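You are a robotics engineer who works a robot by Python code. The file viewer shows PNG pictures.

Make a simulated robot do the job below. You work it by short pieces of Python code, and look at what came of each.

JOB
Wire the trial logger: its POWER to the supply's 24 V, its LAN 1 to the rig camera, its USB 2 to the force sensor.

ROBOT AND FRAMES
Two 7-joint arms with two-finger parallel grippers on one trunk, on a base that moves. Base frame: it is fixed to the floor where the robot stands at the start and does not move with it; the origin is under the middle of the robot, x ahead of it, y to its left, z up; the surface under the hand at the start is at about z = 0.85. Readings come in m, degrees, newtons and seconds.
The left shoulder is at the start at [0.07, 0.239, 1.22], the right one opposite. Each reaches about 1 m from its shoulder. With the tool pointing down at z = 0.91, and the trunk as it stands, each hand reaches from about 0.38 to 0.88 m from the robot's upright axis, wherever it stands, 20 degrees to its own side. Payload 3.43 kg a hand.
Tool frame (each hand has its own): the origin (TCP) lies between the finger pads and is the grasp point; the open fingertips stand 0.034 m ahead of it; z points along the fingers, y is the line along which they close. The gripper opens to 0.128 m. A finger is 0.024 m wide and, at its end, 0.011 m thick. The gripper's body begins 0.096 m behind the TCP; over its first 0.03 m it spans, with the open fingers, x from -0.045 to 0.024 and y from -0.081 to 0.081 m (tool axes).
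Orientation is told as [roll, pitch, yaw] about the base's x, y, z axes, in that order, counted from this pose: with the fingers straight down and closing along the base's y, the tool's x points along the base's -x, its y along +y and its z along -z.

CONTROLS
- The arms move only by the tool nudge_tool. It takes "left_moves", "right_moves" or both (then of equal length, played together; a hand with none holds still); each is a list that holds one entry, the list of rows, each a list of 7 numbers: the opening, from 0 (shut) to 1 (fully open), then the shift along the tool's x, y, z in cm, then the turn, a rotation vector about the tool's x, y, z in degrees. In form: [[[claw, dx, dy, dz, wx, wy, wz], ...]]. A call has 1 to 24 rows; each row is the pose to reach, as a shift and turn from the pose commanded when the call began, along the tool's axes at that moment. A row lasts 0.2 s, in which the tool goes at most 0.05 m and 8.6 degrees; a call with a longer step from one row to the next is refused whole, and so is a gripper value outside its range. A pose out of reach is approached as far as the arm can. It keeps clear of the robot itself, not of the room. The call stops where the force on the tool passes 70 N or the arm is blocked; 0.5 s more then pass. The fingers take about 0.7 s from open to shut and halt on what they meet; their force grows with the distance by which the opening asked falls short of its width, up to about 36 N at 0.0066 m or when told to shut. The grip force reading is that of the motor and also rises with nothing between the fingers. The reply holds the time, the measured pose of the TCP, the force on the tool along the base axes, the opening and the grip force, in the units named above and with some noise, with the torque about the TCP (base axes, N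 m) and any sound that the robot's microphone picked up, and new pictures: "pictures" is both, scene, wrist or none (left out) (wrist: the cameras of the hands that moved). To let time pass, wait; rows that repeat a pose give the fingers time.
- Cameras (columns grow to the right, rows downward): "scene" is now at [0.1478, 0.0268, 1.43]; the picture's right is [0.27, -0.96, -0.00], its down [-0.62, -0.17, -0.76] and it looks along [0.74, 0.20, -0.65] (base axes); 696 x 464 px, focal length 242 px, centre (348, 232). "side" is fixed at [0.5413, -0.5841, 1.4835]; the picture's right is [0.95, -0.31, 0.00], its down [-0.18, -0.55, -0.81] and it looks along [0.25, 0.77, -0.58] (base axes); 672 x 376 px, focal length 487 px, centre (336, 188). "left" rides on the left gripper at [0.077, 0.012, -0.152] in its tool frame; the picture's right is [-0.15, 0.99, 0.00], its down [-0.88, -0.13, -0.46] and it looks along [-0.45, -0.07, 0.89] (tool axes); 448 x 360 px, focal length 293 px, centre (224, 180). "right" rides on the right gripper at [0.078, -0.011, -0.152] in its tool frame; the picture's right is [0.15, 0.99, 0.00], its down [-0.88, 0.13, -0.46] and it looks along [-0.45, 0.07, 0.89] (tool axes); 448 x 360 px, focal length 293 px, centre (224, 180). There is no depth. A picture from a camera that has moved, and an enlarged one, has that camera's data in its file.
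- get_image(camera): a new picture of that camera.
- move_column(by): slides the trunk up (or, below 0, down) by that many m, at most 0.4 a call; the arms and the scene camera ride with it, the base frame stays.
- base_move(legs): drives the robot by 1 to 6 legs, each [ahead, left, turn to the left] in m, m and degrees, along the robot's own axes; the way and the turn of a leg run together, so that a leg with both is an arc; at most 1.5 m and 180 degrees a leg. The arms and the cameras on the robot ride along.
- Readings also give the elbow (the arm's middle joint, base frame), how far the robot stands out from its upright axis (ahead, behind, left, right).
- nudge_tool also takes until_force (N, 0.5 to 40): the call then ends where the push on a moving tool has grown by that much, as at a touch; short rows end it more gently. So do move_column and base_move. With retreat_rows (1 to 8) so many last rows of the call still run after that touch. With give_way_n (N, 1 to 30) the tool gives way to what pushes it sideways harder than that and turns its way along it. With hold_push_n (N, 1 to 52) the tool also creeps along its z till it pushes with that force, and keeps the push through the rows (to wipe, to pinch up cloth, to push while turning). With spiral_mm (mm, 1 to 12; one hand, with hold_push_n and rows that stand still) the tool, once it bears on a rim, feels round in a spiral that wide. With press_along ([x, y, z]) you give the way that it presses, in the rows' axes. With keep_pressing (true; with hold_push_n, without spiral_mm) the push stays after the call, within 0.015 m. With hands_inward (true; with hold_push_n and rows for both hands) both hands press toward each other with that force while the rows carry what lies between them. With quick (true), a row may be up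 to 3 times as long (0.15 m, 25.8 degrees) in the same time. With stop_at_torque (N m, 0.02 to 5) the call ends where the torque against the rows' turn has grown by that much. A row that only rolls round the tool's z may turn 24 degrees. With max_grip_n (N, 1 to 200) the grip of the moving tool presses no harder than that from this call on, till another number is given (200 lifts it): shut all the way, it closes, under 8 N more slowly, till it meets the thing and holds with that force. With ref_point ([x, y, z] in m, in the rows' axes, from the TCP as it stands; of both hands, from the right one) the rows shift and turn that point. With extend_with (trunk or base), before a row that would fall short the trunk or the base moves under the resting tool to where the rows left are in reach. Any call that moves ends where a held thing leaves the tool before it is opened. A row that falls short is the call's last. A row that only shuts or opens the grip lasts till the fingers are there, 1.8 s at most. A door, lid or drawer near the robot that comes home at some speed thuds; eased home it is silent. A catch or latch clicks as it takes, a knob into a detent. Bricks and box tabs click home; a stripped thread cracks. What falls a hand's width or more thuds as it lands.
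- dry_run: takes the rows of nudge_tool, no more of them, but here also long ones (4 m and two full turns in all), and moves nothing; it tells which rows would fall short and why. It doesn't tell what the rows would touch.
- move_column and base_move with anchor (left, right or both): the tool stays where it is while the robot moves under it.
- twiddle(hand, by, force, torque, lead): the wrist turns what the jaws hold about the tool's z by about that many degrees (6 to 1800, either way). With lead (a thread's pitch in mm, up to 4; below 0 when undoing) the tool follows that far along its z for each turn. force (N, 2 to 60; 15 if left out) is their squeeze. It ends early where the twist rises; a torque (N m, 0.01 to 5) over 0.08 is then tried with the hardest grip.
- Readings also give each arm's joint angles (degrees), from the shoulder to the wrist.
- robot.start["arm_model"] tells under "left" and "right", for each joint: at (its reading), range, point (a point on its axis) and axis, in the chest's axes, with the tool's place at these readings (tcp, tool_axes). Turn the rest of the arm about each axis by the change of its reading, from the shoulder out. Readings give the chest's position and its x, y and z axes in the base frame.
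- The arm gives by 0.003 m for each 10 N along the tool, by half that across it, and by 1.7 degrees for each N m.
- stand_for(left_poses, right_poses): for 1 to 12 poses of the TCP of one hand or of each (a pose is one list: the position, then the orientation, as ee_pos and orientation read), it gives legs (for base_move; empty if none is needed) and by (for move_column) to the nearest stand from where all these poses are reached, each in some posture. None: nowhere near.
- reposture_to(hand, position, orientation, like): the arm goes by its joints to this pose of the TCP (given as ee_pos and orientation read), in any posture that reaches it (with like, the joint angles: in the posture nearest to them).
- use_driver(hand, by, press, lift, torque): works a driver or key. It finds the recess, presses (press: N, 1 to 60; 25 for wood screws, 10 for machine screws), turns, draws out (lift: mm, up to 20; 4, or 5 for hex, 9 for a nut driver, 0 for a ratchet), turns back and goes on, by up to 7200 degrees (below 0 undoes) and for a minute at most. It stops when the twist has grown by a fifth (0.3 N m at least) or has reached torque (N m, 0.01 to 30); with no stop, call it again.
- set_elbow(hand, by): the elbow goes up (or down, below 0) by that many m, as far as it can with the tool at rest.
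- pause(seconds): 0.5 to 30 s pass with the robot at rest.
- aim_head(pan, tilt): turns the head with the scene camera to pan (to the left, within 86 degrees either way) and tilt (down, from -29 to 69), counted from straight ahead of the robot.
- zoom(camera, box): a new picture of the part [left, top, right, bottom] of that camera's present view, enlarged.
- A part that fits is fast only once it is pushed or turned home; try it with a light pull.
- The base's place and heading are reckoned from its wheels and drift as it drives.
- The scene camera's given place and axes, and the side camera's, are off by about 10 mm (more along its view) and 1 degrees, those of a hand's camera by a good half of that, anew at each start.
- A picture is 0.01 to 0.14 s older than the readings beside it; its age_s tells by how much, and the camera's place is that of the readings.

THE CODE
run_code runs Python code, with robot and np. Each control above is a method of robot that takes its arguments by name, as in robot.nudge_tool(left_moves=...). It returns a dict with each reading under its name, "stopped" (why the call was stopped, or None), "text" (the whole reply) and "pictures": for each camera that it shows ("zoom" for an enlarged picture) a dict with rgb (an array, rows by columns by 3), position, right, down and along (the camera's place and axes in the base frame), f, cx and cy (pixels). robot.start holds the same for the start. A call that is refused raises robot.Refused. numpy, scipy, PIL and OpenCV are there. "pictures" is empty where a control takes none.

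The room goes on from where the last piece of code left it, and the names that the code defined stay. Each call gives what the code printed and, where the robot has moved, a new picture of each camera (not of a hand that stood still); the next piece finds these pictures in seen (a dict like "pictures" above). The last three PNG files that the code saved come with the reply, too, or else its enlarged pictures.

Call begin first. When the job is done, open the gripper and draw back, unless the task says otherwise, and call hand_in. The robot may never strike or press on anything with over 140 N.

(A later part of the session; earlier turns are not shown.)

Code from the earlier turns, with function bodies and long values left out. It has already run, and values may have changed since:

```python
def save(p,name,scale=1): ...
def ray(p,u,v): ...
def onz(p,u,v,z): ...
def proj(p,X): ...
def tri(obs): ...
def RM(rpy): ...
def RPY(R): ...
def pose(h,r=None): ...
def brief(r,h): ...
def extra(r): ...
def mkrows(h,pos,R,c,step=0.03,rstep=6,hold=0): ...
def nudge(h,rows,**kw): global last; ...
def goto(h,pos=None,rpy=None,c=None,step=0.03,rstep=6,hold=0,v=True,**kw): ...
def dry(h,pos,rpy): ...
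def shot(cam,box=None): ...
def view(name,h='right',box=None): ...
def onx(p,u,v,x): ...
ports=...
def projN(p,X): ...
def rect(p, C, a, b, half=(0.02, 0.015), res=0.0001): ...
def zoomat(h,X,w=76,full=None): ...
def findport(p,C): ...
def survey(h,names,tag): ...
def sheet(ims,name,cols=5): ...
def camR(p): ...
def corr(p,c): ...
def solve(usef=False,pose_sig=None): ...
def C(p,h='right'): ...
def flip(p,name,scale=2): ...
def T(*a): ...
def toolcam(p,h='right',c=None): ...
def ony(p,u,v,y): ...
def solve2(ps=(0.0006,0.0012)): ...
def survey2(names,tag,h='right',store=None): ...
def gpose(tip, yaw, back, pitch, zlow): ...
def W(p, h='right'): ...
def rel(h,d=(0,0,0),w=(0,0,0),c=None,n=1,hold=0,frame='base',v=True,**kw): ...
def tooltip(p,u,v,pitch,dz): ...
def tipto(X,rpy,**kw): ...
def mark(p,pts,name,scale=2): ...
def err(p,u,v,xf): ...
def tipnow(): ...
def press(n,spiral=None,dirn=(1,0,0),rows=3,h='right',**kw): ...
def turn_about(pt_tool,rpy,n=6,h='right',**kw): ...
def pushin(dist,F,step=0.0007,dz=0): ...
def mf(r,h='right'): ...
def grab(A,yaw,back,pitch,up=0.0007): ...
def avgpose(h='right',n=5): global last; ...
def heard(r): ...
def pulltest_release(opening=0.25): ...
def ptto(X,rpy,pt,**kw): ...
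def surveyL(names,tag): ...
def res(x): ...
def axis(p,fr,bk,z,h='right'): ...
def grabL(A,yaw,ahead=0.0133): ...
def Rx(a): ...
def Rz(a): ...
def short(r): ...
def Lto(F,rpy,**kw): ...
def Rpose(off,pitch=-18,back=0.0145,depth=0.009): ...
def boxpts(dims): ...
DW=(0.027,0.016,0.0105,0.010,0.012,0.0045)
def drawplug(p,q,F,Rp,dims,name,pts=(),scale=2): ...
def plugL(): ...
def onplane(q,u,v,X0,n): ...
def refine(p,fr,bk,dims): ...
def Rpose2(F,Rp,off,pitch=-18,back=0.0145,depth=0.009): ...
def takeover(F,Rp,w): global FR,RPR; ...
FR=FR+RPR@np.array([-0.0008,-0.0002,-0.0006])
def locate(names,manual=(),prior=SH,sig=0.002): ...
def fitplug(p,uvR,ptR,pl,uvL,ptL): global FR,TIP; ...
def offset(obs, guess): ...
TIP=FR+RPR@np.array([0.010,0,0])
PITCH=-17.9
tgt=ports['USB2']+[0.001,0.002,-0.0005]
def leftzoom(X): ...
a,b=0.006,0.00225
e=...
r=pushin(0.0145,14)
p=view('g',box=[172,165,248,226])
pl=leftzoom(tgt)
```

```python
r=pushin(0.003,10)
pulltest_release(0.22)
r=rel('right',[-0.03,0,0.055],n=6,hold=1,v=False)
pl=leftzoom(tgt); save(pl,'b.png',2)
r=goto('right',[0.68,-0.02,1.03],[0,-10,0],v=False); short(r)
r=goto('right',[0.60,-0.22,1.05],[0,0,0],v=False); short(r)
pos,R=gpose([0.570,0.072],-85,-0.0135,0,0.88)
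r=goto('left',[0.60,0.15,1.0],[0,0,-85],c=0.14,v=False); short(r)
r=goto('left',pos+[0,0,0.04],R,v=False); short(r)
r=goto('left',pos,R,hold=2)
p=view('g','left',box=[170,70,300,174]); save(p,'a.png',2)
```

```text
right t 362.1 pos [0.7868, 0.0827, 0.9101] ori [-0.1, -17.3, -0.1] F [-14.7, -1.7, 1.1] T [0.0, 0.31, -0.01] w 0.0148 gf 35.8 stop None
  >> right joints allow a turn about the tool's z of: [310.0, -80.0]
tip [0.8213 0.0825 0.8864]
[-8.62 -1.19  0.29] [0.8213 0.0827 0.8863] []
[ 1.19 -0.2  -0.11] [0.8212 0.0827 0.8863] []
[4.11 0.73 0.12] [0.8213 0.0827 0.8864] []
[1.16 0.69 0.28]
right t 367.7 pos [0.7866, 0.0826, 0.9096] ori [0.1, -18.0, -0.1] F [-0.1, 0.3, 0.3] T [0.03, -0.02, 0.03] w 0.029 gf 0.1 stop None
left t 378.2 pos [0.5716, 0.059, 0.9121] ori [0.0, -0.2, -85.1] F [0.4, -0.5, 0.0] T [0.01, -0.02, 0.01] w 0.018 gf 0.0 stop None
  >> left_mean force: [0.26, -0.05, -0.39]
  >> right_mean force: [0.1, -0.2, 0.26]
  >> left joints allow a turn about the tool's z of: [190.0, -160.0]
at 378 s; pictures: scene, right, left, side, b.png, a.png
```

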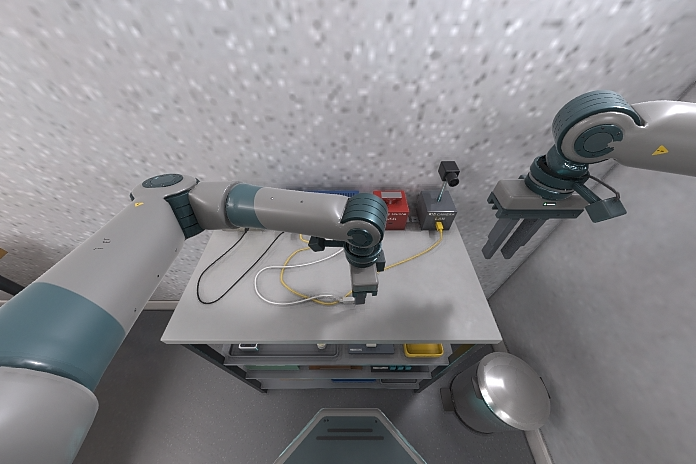

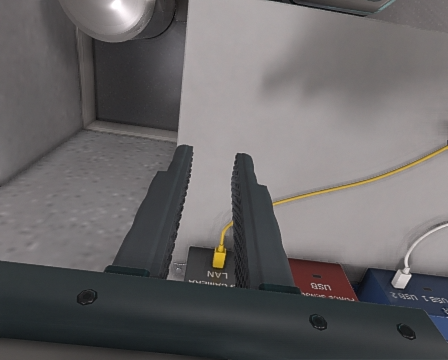

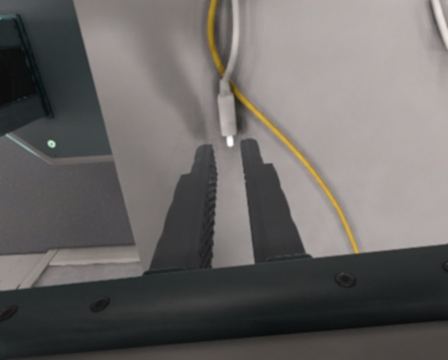

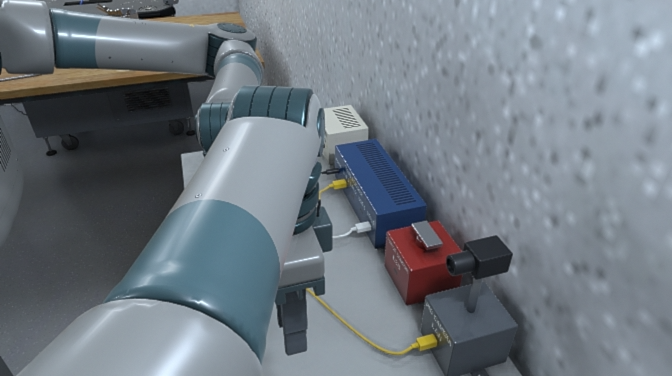

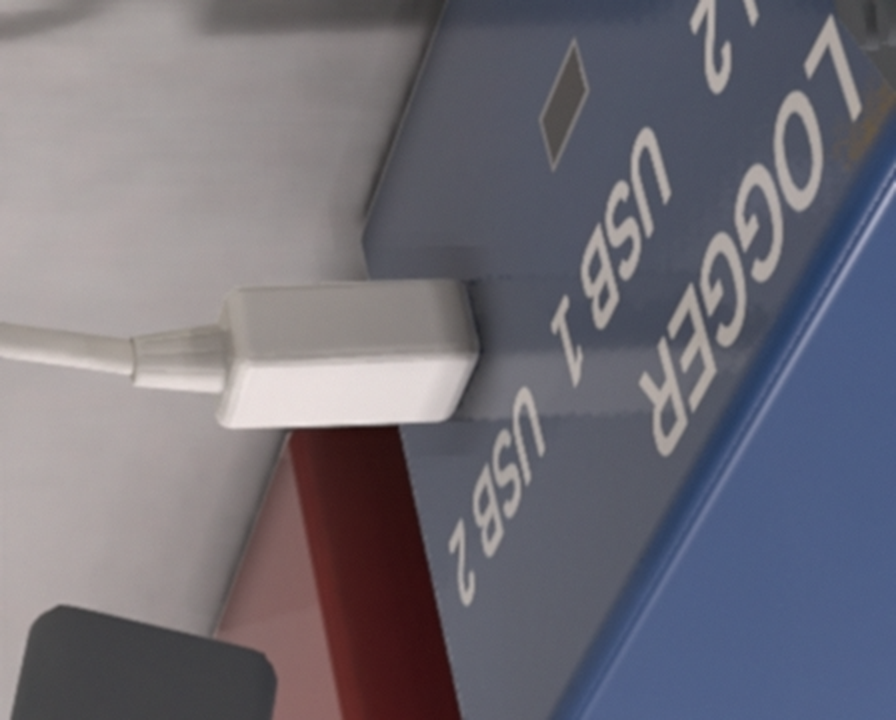

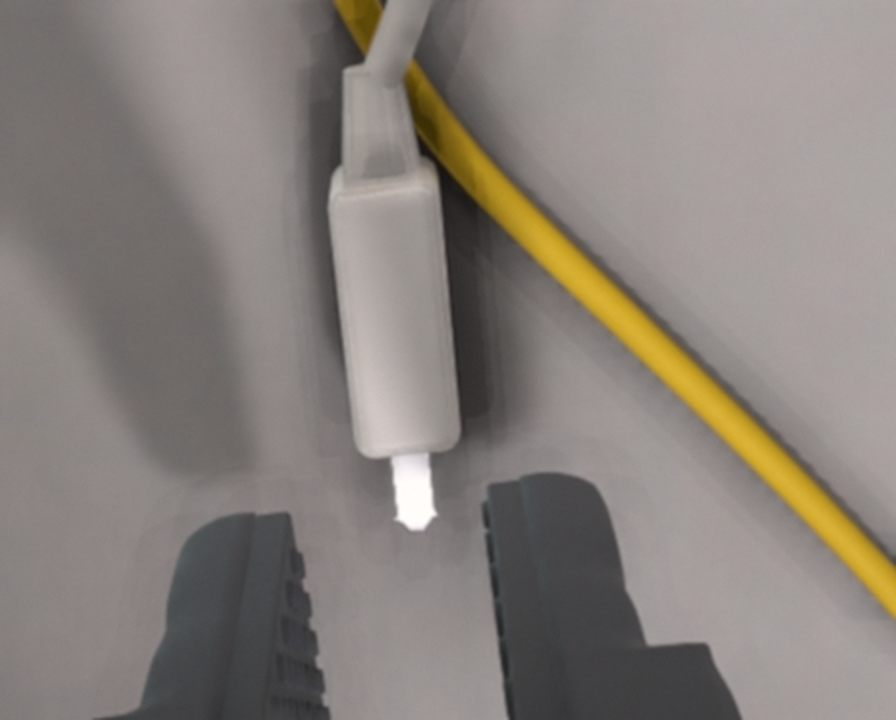

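```python
A,B,yaw=axis(p,(409,454),(385,196),0.8645,'left')
rel('left',c=0.11,v=False)
grabL(A,yaw,0.0135)
p=view('g','left',box=[180,90,290,178]); save(p,'a.png',2)
```

```text
[0.5728 0.0704 0.8645] [0.5719 0.0968 0.8645] -87.92300593201008 0.02649736551134419
left t 380.5 pos [0.573, 0.0562, 0.8898] ori [0.3, 0.1, -87.9] F [-0.2, 0.2, 0.4] T [0.01, 0.02, 0.0] w 0.014 gf 0.0 stop None
left t 383.0 pos [0.5715, 0.0552, 0.8834] ori [0.2, 0.1, -87.8] F [-0.2, -1.0, 0.0] T [0.0, -0.01, -0.02] w 0.014 gf 0.0 stop stopped in row 10 (left hand): the force on the tool changed by as much as was asked; the commanded pose now lies on the row's line, as far along as the tool got
at 383 s; pictures: scene, left, side, a.png
```

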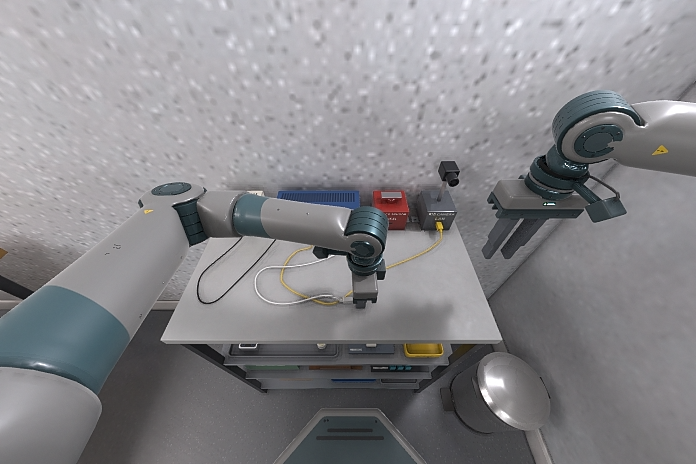

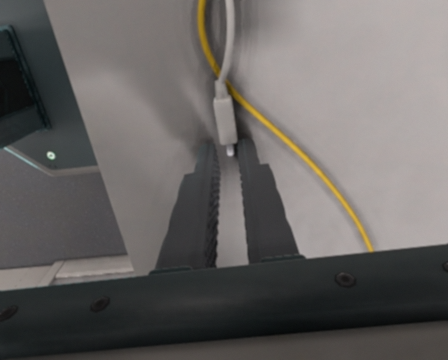

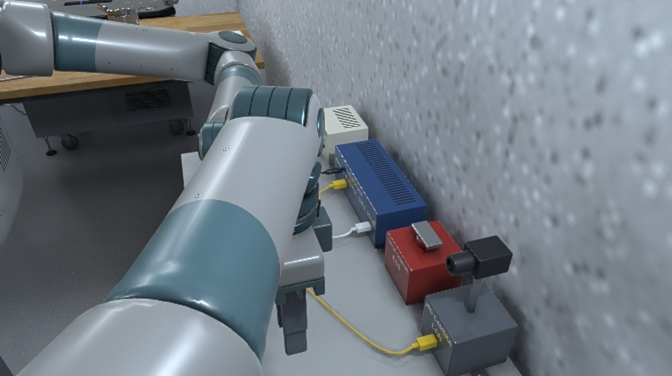

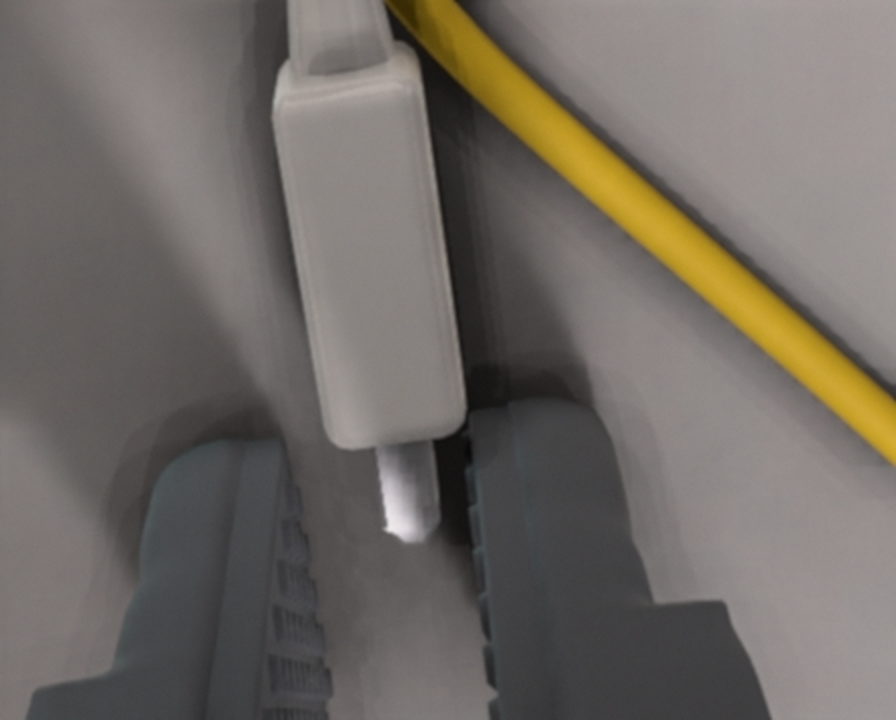

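```python
x=onz(toolcam(p,'left'),398/2,443/2,0.0202); print(x)
rel('left',[x[0]-0.013,x[1],0],frame='tool',hold=1,v=False)
p=view('g','left',box=[180,90,290,178]); save(p,'a.png',2)
r=rel('left',c=0.0,hold=2,max_grip_n=30,v=False); brief(r,'left')
r=rel('left',[0,0,0.04],n=5,hold=1,v=False); brief(r,'left')
p=view('g','left',box=[180,90,290,178]); save(p,'b.png',2)
```

```text
[0.0148 0.0021 0.0202]
left t 384.9 pos [0.5743, 0.0566, 0.8845] ori [0.2, 0.2, -87.9] F [-0.2, -0.2, -0.2] T [-0.01, -0.03, -0.03] w 0.0035 gf 27.5 stop None
left t 386.4 pos [0.5735, 0.0568, 0.9244] ori [0.2, 0.2, -87.9] F [0.6, 0.3, 0.0] T [-0.02, 0.03, 0.01] w 0.0035 gf 27.6 stop None
at 386 s; pictures: scene, left, side, a.png, b.png
```

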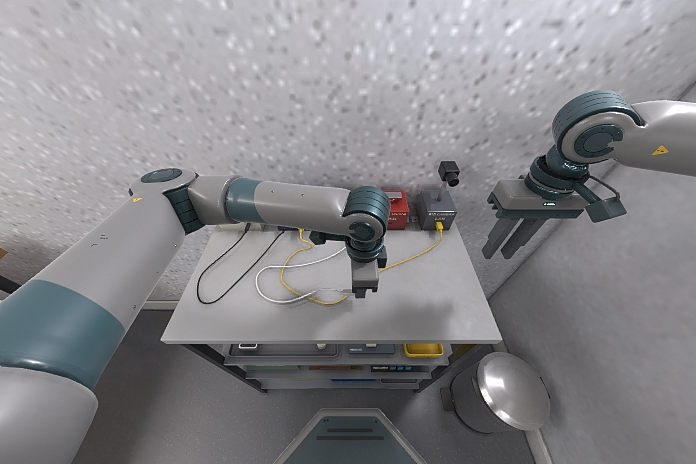

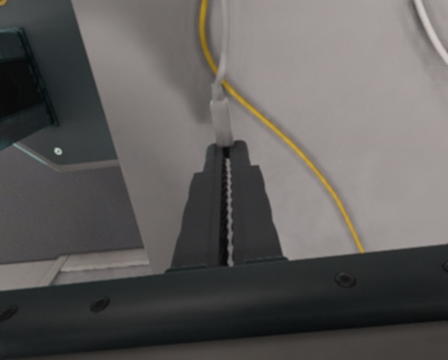

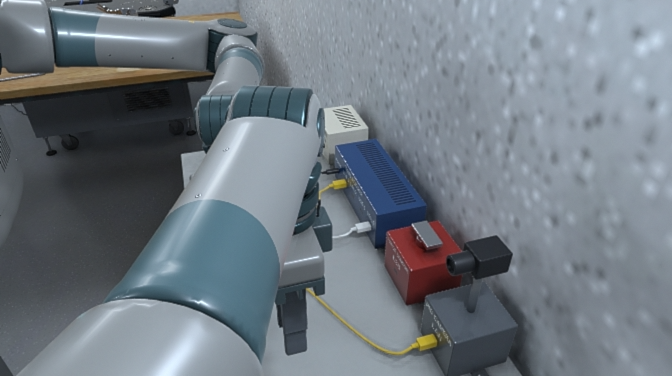

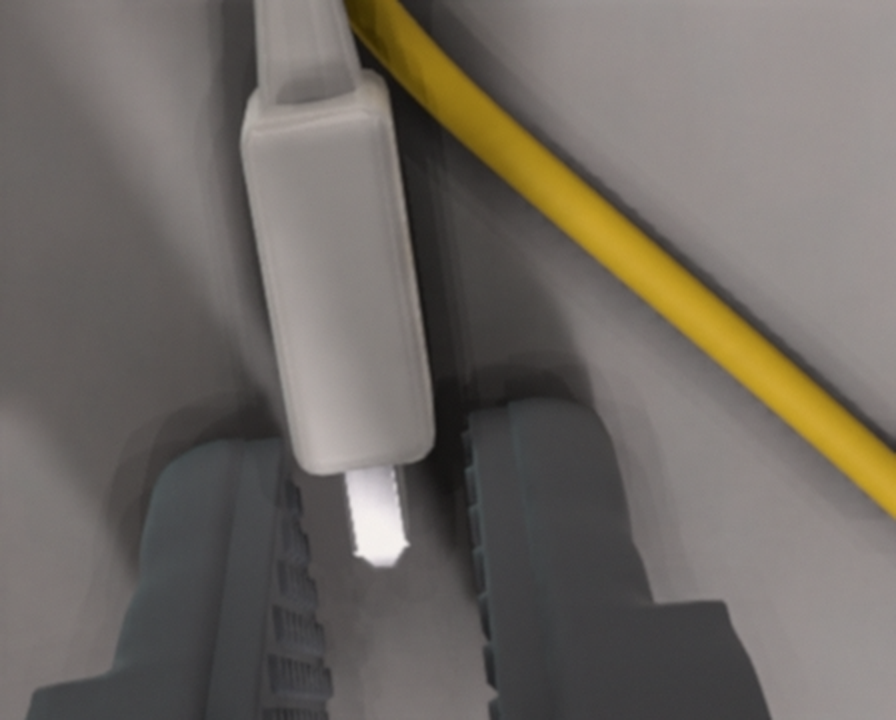

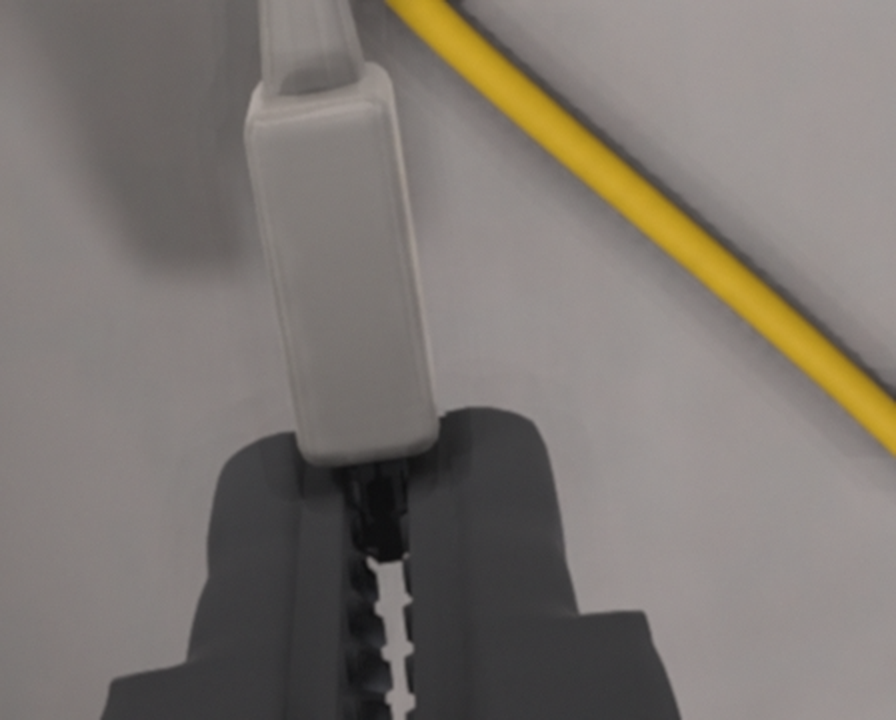

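```python
FL=np.array([0.0135,0,0.027])
HF=np.array([0.70,0.01,0.935])
Lto([0.64,0.03,0.925],[-10,0,-45],step=0.012,rstep=5)
r=Lto(HF,[-45,0,0],step=0.012,rstep=5,hold=2); brief(r,'left')
pos,R=Rpose(0.10,pitch=-18); r=goto('right',pos,R,c=0.25,v=False); short(r)
pos,R=Rpose(0.03,pitch=-18); r=goto('right',pos,R,step=0.015,hold=2,v=False); short(r); brief(r,'right')
p=view('g',box=[160,105,270,193]); F,Rp=plugL(); drawplug(p,W(p),F,Rp,DW,'a.png')
```

```text
left t 391.5 pos [0.7142, 0.0298, 0.9547] ori [-45.3, -0.1, -0.1] F [-0.3, -0.3, -0.2] T [0.03, -0.02, -0.01] w 0.0035 gf 27.7 stop None
right t 396.4 pos [0.6765, -0.0271, 0.9742] ori [46.3, -12.8, -12.9] F [0.2, 0.0, 0.5] T [0.02, 0.01, 0.03] w 0.0318 gf 0.1 stop None
at 396 s; pictures: scene, right, left, side, a.png
```

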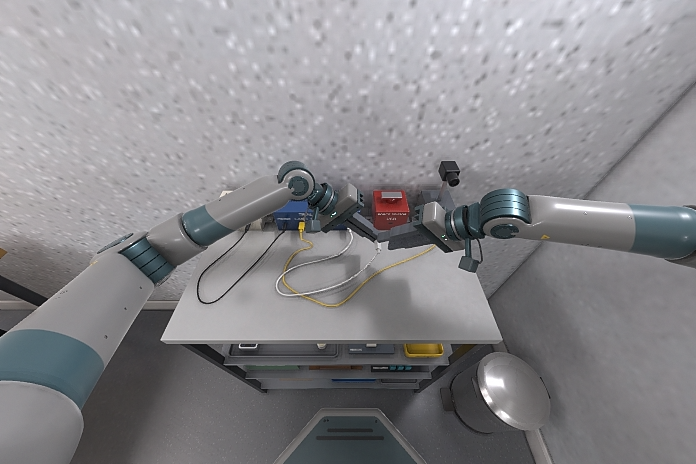

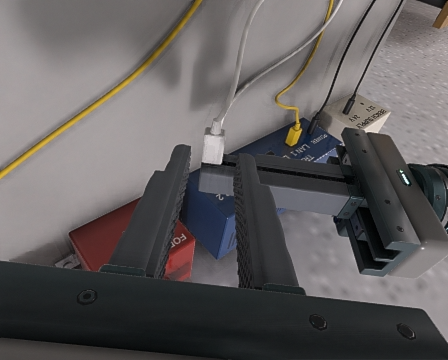

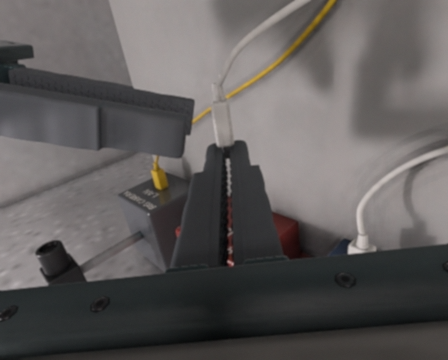

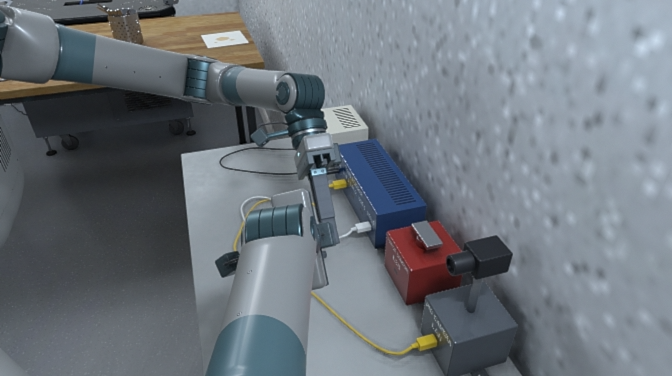

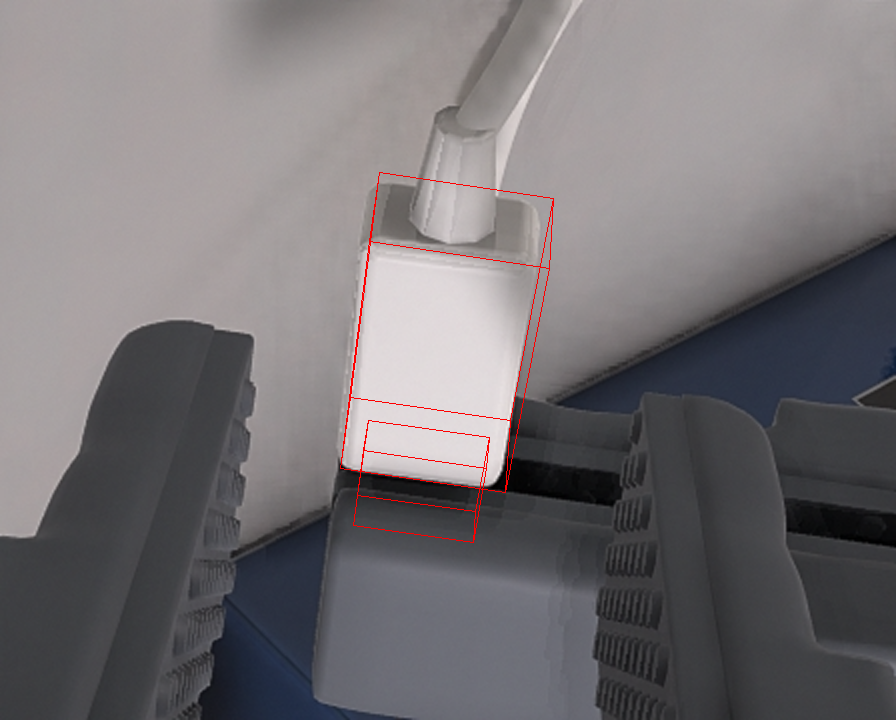

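```python
F,Rp=refine(p,(420,479),(450,258),DW)
pos,R=Rpose2(F,Rp,0.0,pitch=-18,back=0.0145,depth=0.0095); r=goto('right',pos,R,step=0.005,hold=2,until_force=4,v=False); short(r); brief(r,'right'); brief(r,'left')
p=view('g',box=[160,115,270,203]); drawplug(p,W(p),F,Rp,DW,'a.png')
save(shot('left',[170,80,290,176]),'b.png',2)
```

```text
[ 0.0005 -0.0003 -0.    ] [-0.026  -0.0008 -0.    ] 1.060583452296799 0.026510592743376537
right t 398.3 pos [0.6753, -0.0043, 0.9504] ori [46.0, -13.6, -12.4] F [0.2, 0.5, 0.5] T [-0.03, 0.0, -0.01] w 0.0318 gf 0.0 stop None
left t 398.3 pos [0.7143, 0.0301, 0.9548] ori [-45.3, -0.1, -0.1] F [-0.7, 0.5, -0.3] T [-0.03, 0.0, 0.0] w 0.0035 gf 27.8 stop None
at 398 s; pictures: scene, right, side, a.png, b.png
```

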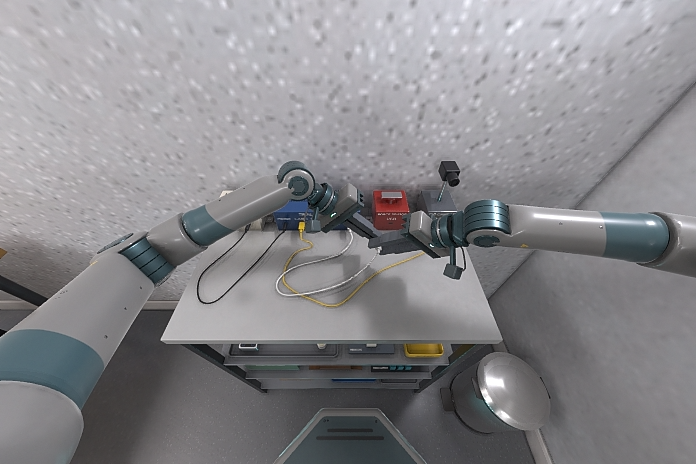

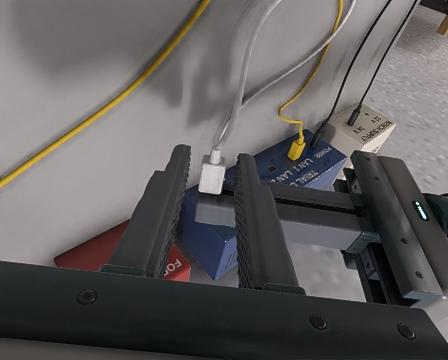

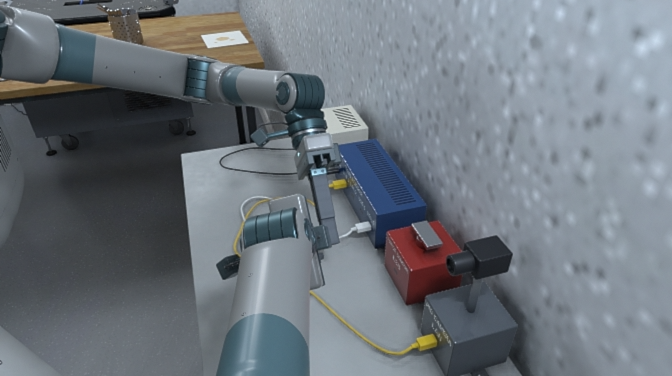

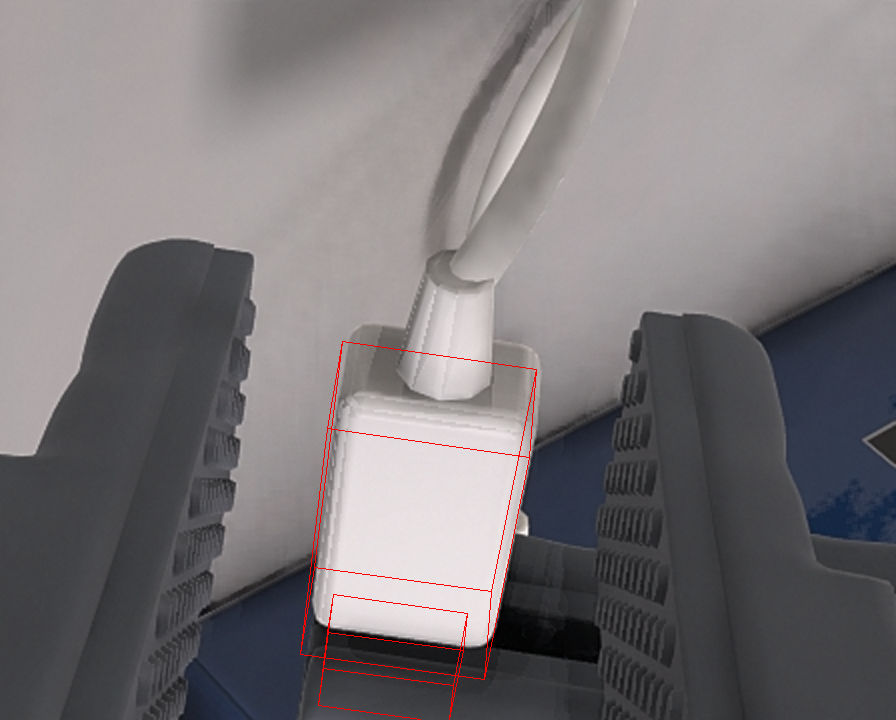

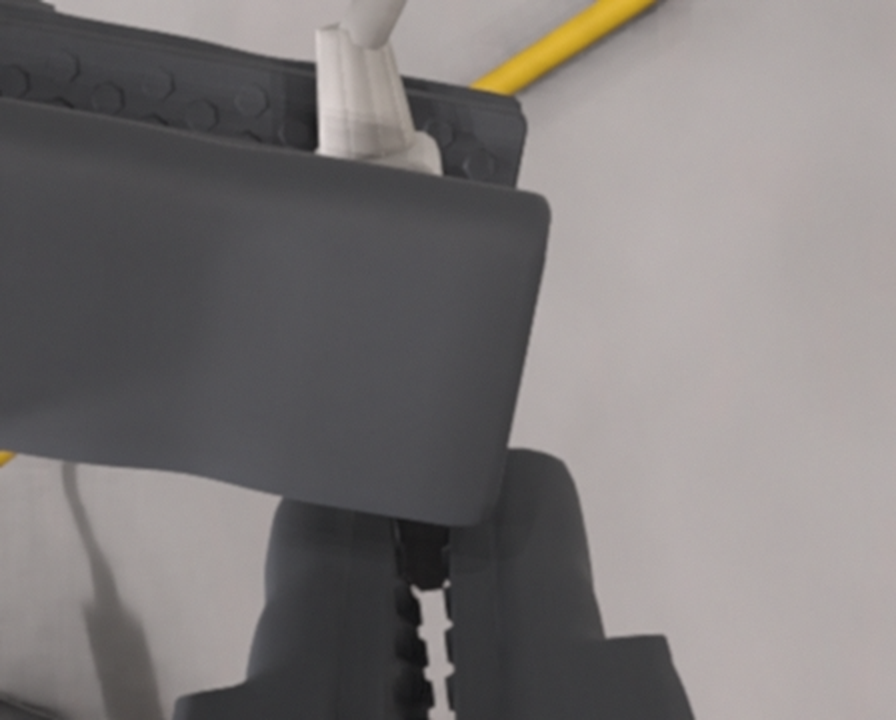

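```python
rel('right',-0.0007*Rp[:,0]+0.0003*Rp[:,1],v=False)
takeover(F,Rp,0.016)
p=view('g',box=[160,125,270,213]); drawplug(p,toolcam(p),FR,RPR,DW,'a.png')
pl=view('gl','left',box=[170,60,290,156]); t,R=pose('right'); drawplug(pl,W(pl,'left'),t+R@FR,R@RPR,DW,'b.png',[proj(W(pl,'left'),t+R@np.array([sx*0.012,0.0075+0.004,0.034])) for sx in(-1,1)])
```

```text
right t 400.4 pos [0.6749, -0.0053, 0.9501] ori [46.2, -13.5, -12.4] F [-1.0, -1.6, 0.1] T [0.0, -0.02, -0.01] w 0.015 gf 35.9 stop None
left t 400.4 pos [0.7144, 0.0302, 0.9549] ori [-45.3, -0.1, -0.1] F [0.4, 0.3, -0.1] T [0.01, -0.02, -0.01] w 0.0035 gf 27.2 stop None
right t 401.4 pos [0.6742, -0.0059, 0.9501] ori [46.2, -13.5, -12.4] F [1.3, 0.3, -1.5] T [-0.02, 0.02, -0.01] w 0.015 gf 36.1 stop None
[-0.0184  0.0007  0.0286] [ -0.1223 -18.0158  -0.1789]
at 403 s; pictures: scene, right, left, side, a.png, b.png
```

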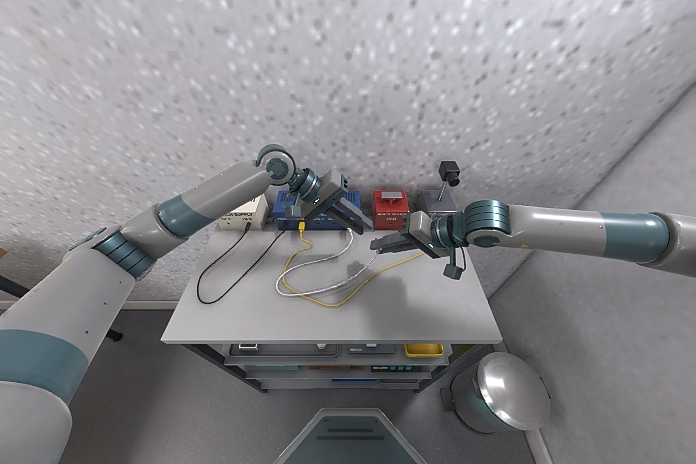

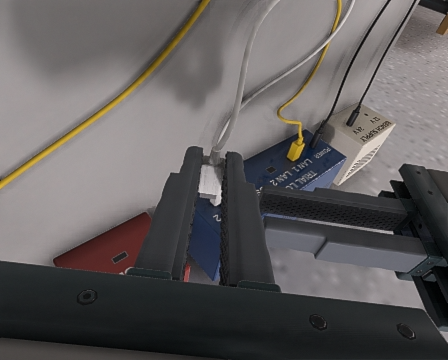

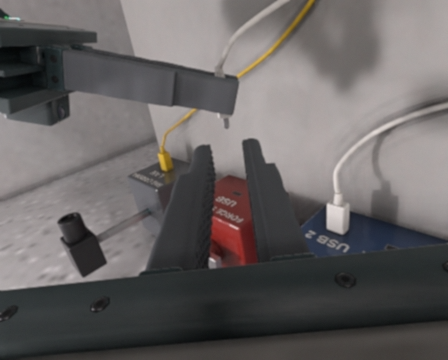

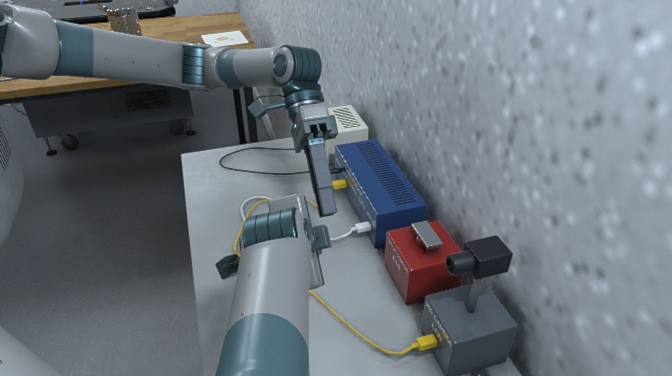

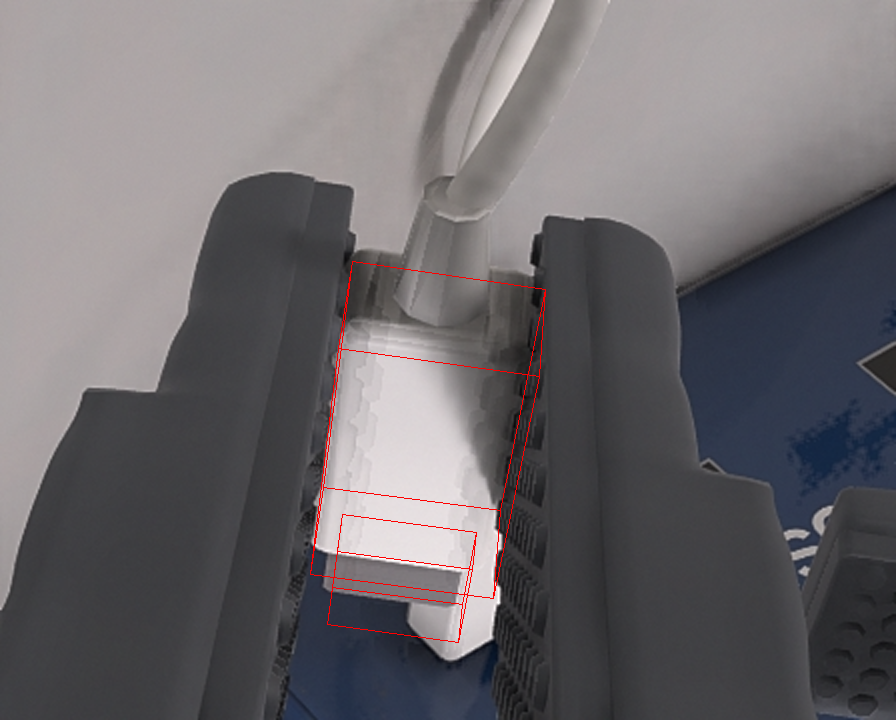

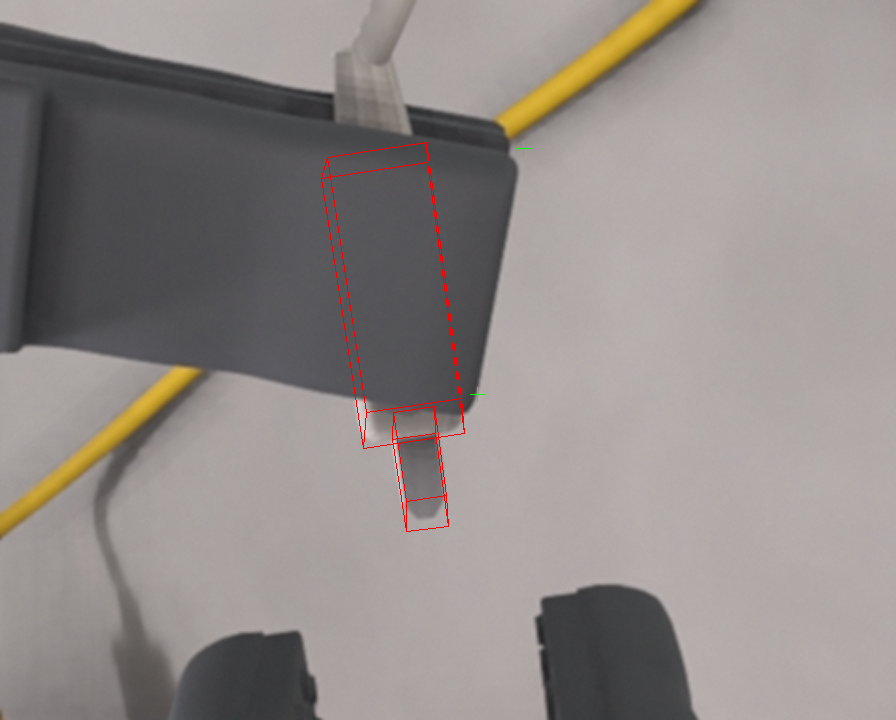

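```python
fitplug(p,(392,597),(0.008,0,0.00225),pl,(430,506),(0.010,0.006,0))
TIP=FR+RPR@np.array([0.010,0,0]); PITCH=-18
r=goto('left',[0.66,0.20,1.06],[-15,-10,-35],v=False); short(r)
r=goto('left',[0.71,0.15,0.99],[0,-30,-80],c=1.0,v=False); short(r)
tgt=ports['FS']+[0.0015,0.002,0.0003]
r=tipto([0.75,-0.025,0.915],[20,PITCH,-5],step=0.012,rstep=5,v=False); short(r)
r=tipto(tgt+[-0.03,0,0.003],[0,PITCH,0],step=0.012,rstep=5,v=False); short(r)
r=tipto(tgt+[-0.010,0,0.0],[0,PITCH,0],step=0.01,hold=2,v=False,until_force=5); brief(r,'right')
p=view('g',box=[172,165,248,226]); drawplug(p,toolcam(p),FR,RPR,DW,'a.png',[proj(W(p),tgt),proj(toolcam(p),TIP)])
pl=leftzoom(tgt); save(pl,'b.png',2)
```

```text
[-0.0023 -0.0006 -0.0006] [ 0.  0.  0. -0.]
[-0.0161  0.0001  0.0285]
right t 412.4 pos [0.7684, -0.0441, 0.9045] ori [-0.2, -17.9, -0.1] F [0.4, 0.1, 0.6] T [0.01, -0.01, -0.04] w 0.015 gf 36.1 stop None
at 412 s; pictures: scene, right, left, side, a.png, b.png
```

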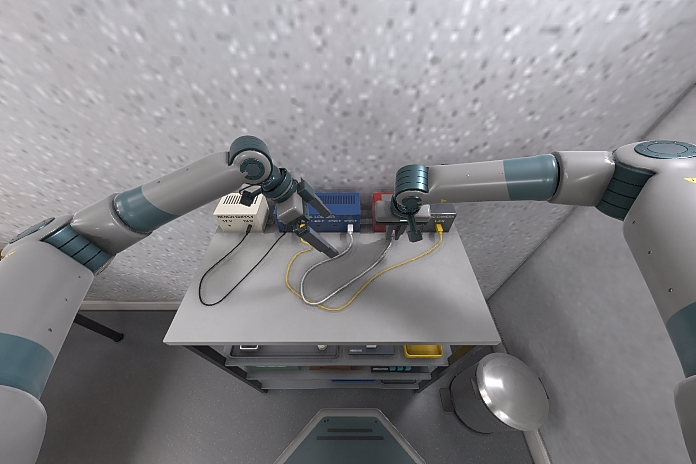

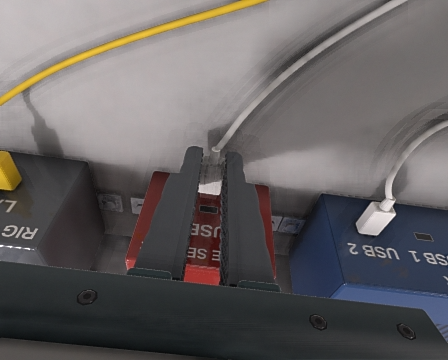

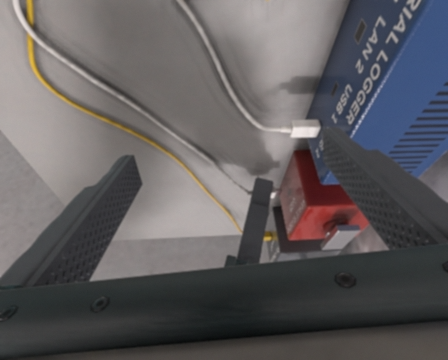

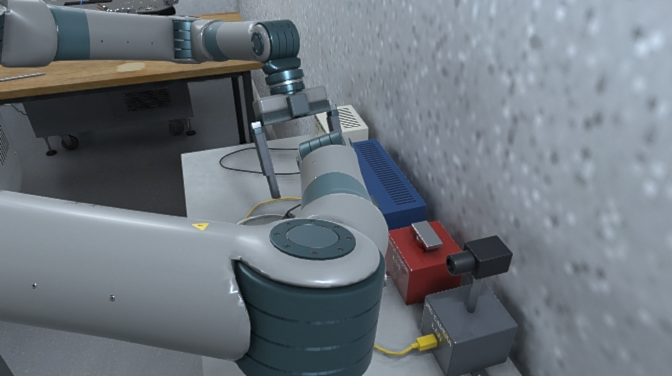

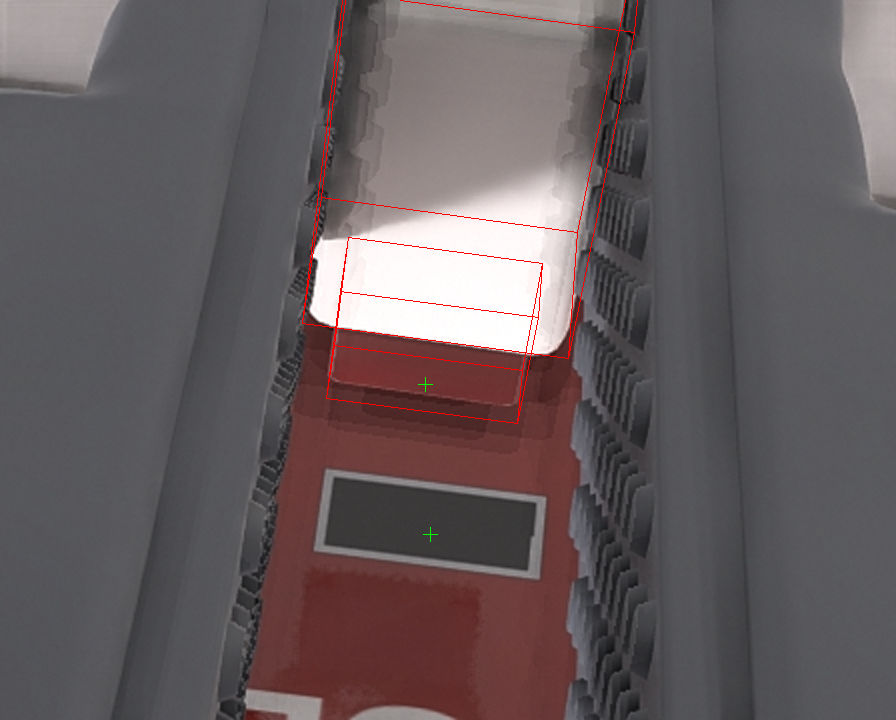

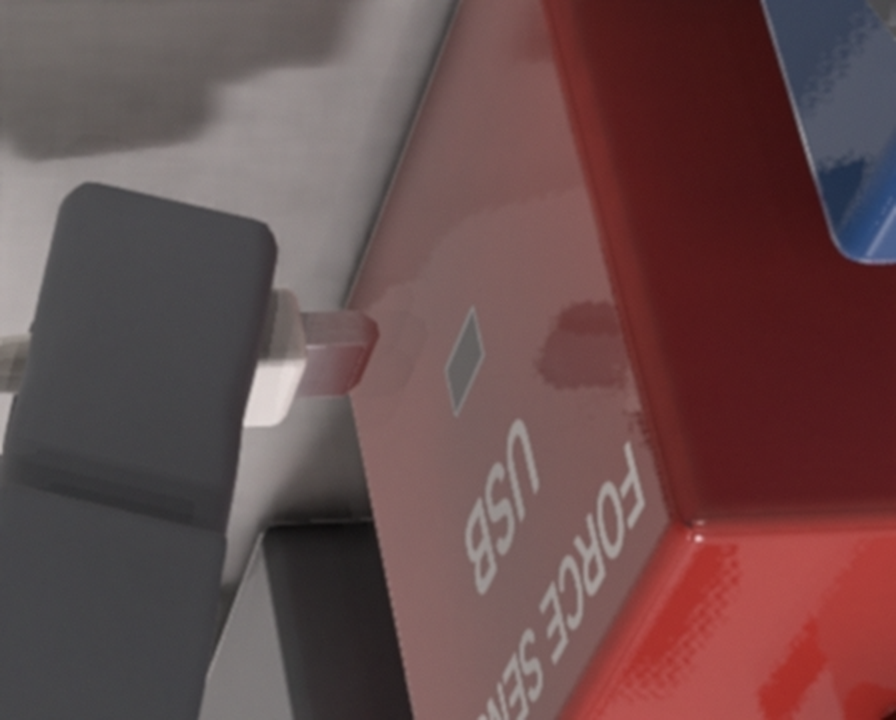

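```python
e=offset([(W(pl,'left'),2,[((-0.002,a,b),(367,343)),((-0.002,-a,b),(346,395))],[((0,0,0),(465,362))],2),
          (W(p),2,[((-0.002,-a,b),(328,382)),((-0.002,a,b),(518,407))],[((0,0,0),(431,524))],2)],[0.01,0,0])
rel('right',e-[0.0025,0,0],n=3,hold=2,v=False); print(tipnow())
p=view('g',box=[172,165,248,226]); save(p,'a.png',2)
pl=leftzoom(tgt); save(pl,'b.png',2)
```

```text
port-tip [0.0102 0.0018 0.0026] [ 0.8  0.9  0.3 -0.7] [0.0002 0.0001 0.0002]
[ 0.8115 -0.0424  0.8852]
at 413 s; pictures: scene, right, side, a.png, b.png
```

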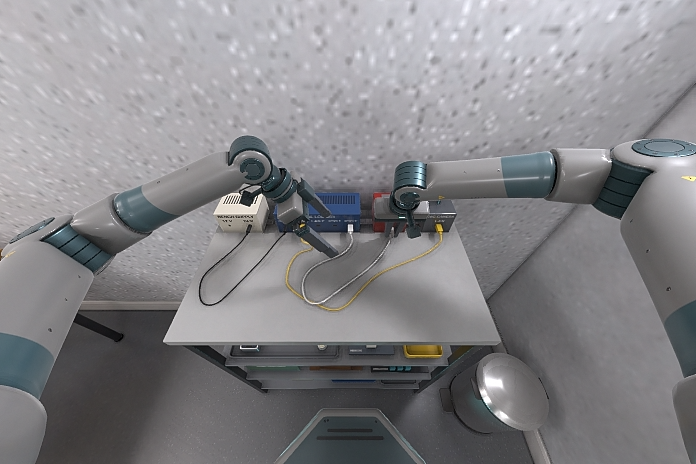

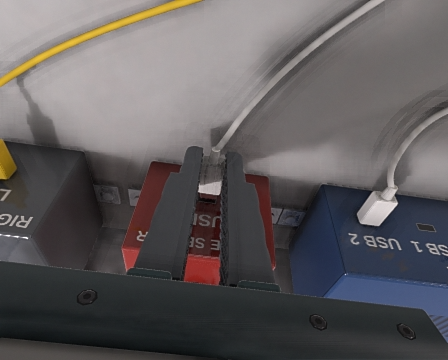

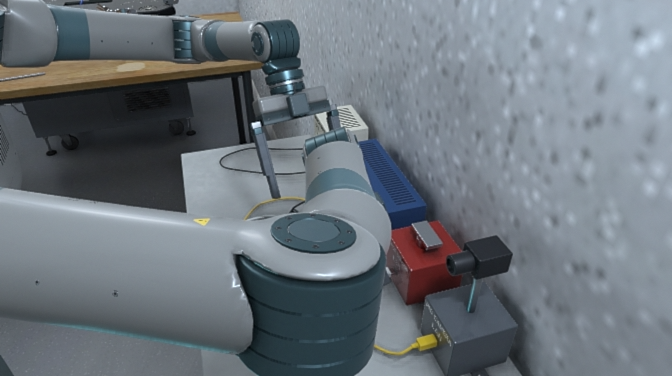

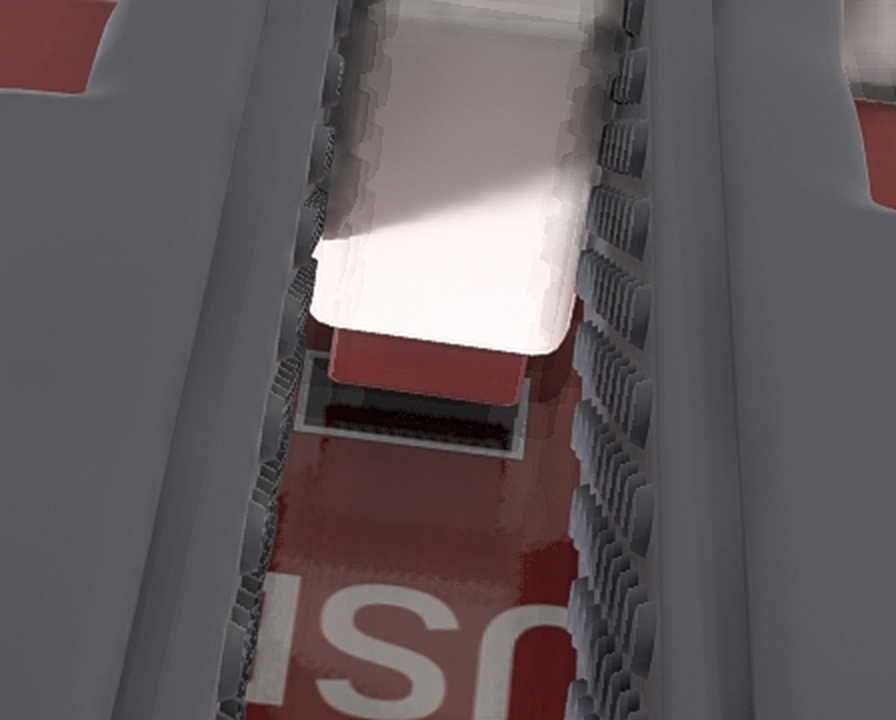

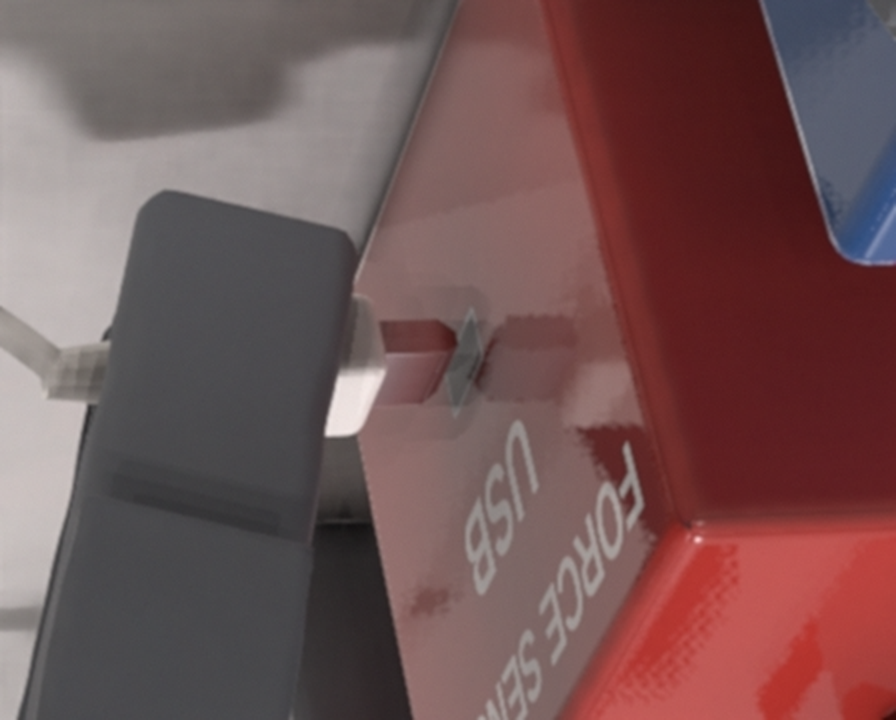

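```python
e=offset([(W(pl,'left'),2,[((-0.002,a,b),(447,352)),((-0.002,-a,b),(426,404))],[((0,0,0),(464,363))],2),
          (W(p),2,[((-0.002,-a,b),(328,382)),((-0.002,a,b),(518,407))],[((0,0,0),(413,405))],2)],[0.003,0,0])
rel('right',[0.0005,e[1],e[2]],n=1,hold=1,v=False)
r=pushin(0.0145,14)
p=view('g',box=[172,165,248,226]); save(p,'a.png',2)
pl=leftzoom(tgt); save(pl,'b.png',2)
```

```text
port-tip [ 0.0017 -0.0005 -0.    ] [ 0.2  0.3  0.1 -0.2] [0.0002 0.0001 0.0002]
right t 418.5 pos [0.7861, -0.0429, 0.908] ori [0.2, -17.6, -0.1] F [-9.2, 0.0, 0.5] T [0.04, 0.17, 0.0] w 0.015 gf 36.0 stop None
  >> right joints allow a turn about the tool's z of: [310.0, -80.0]
  >> heard: snap
tip [ 0.8201 -0.0427  0.8856]
at 419 s; pictures: scene, right, side, a.png, b.png
```

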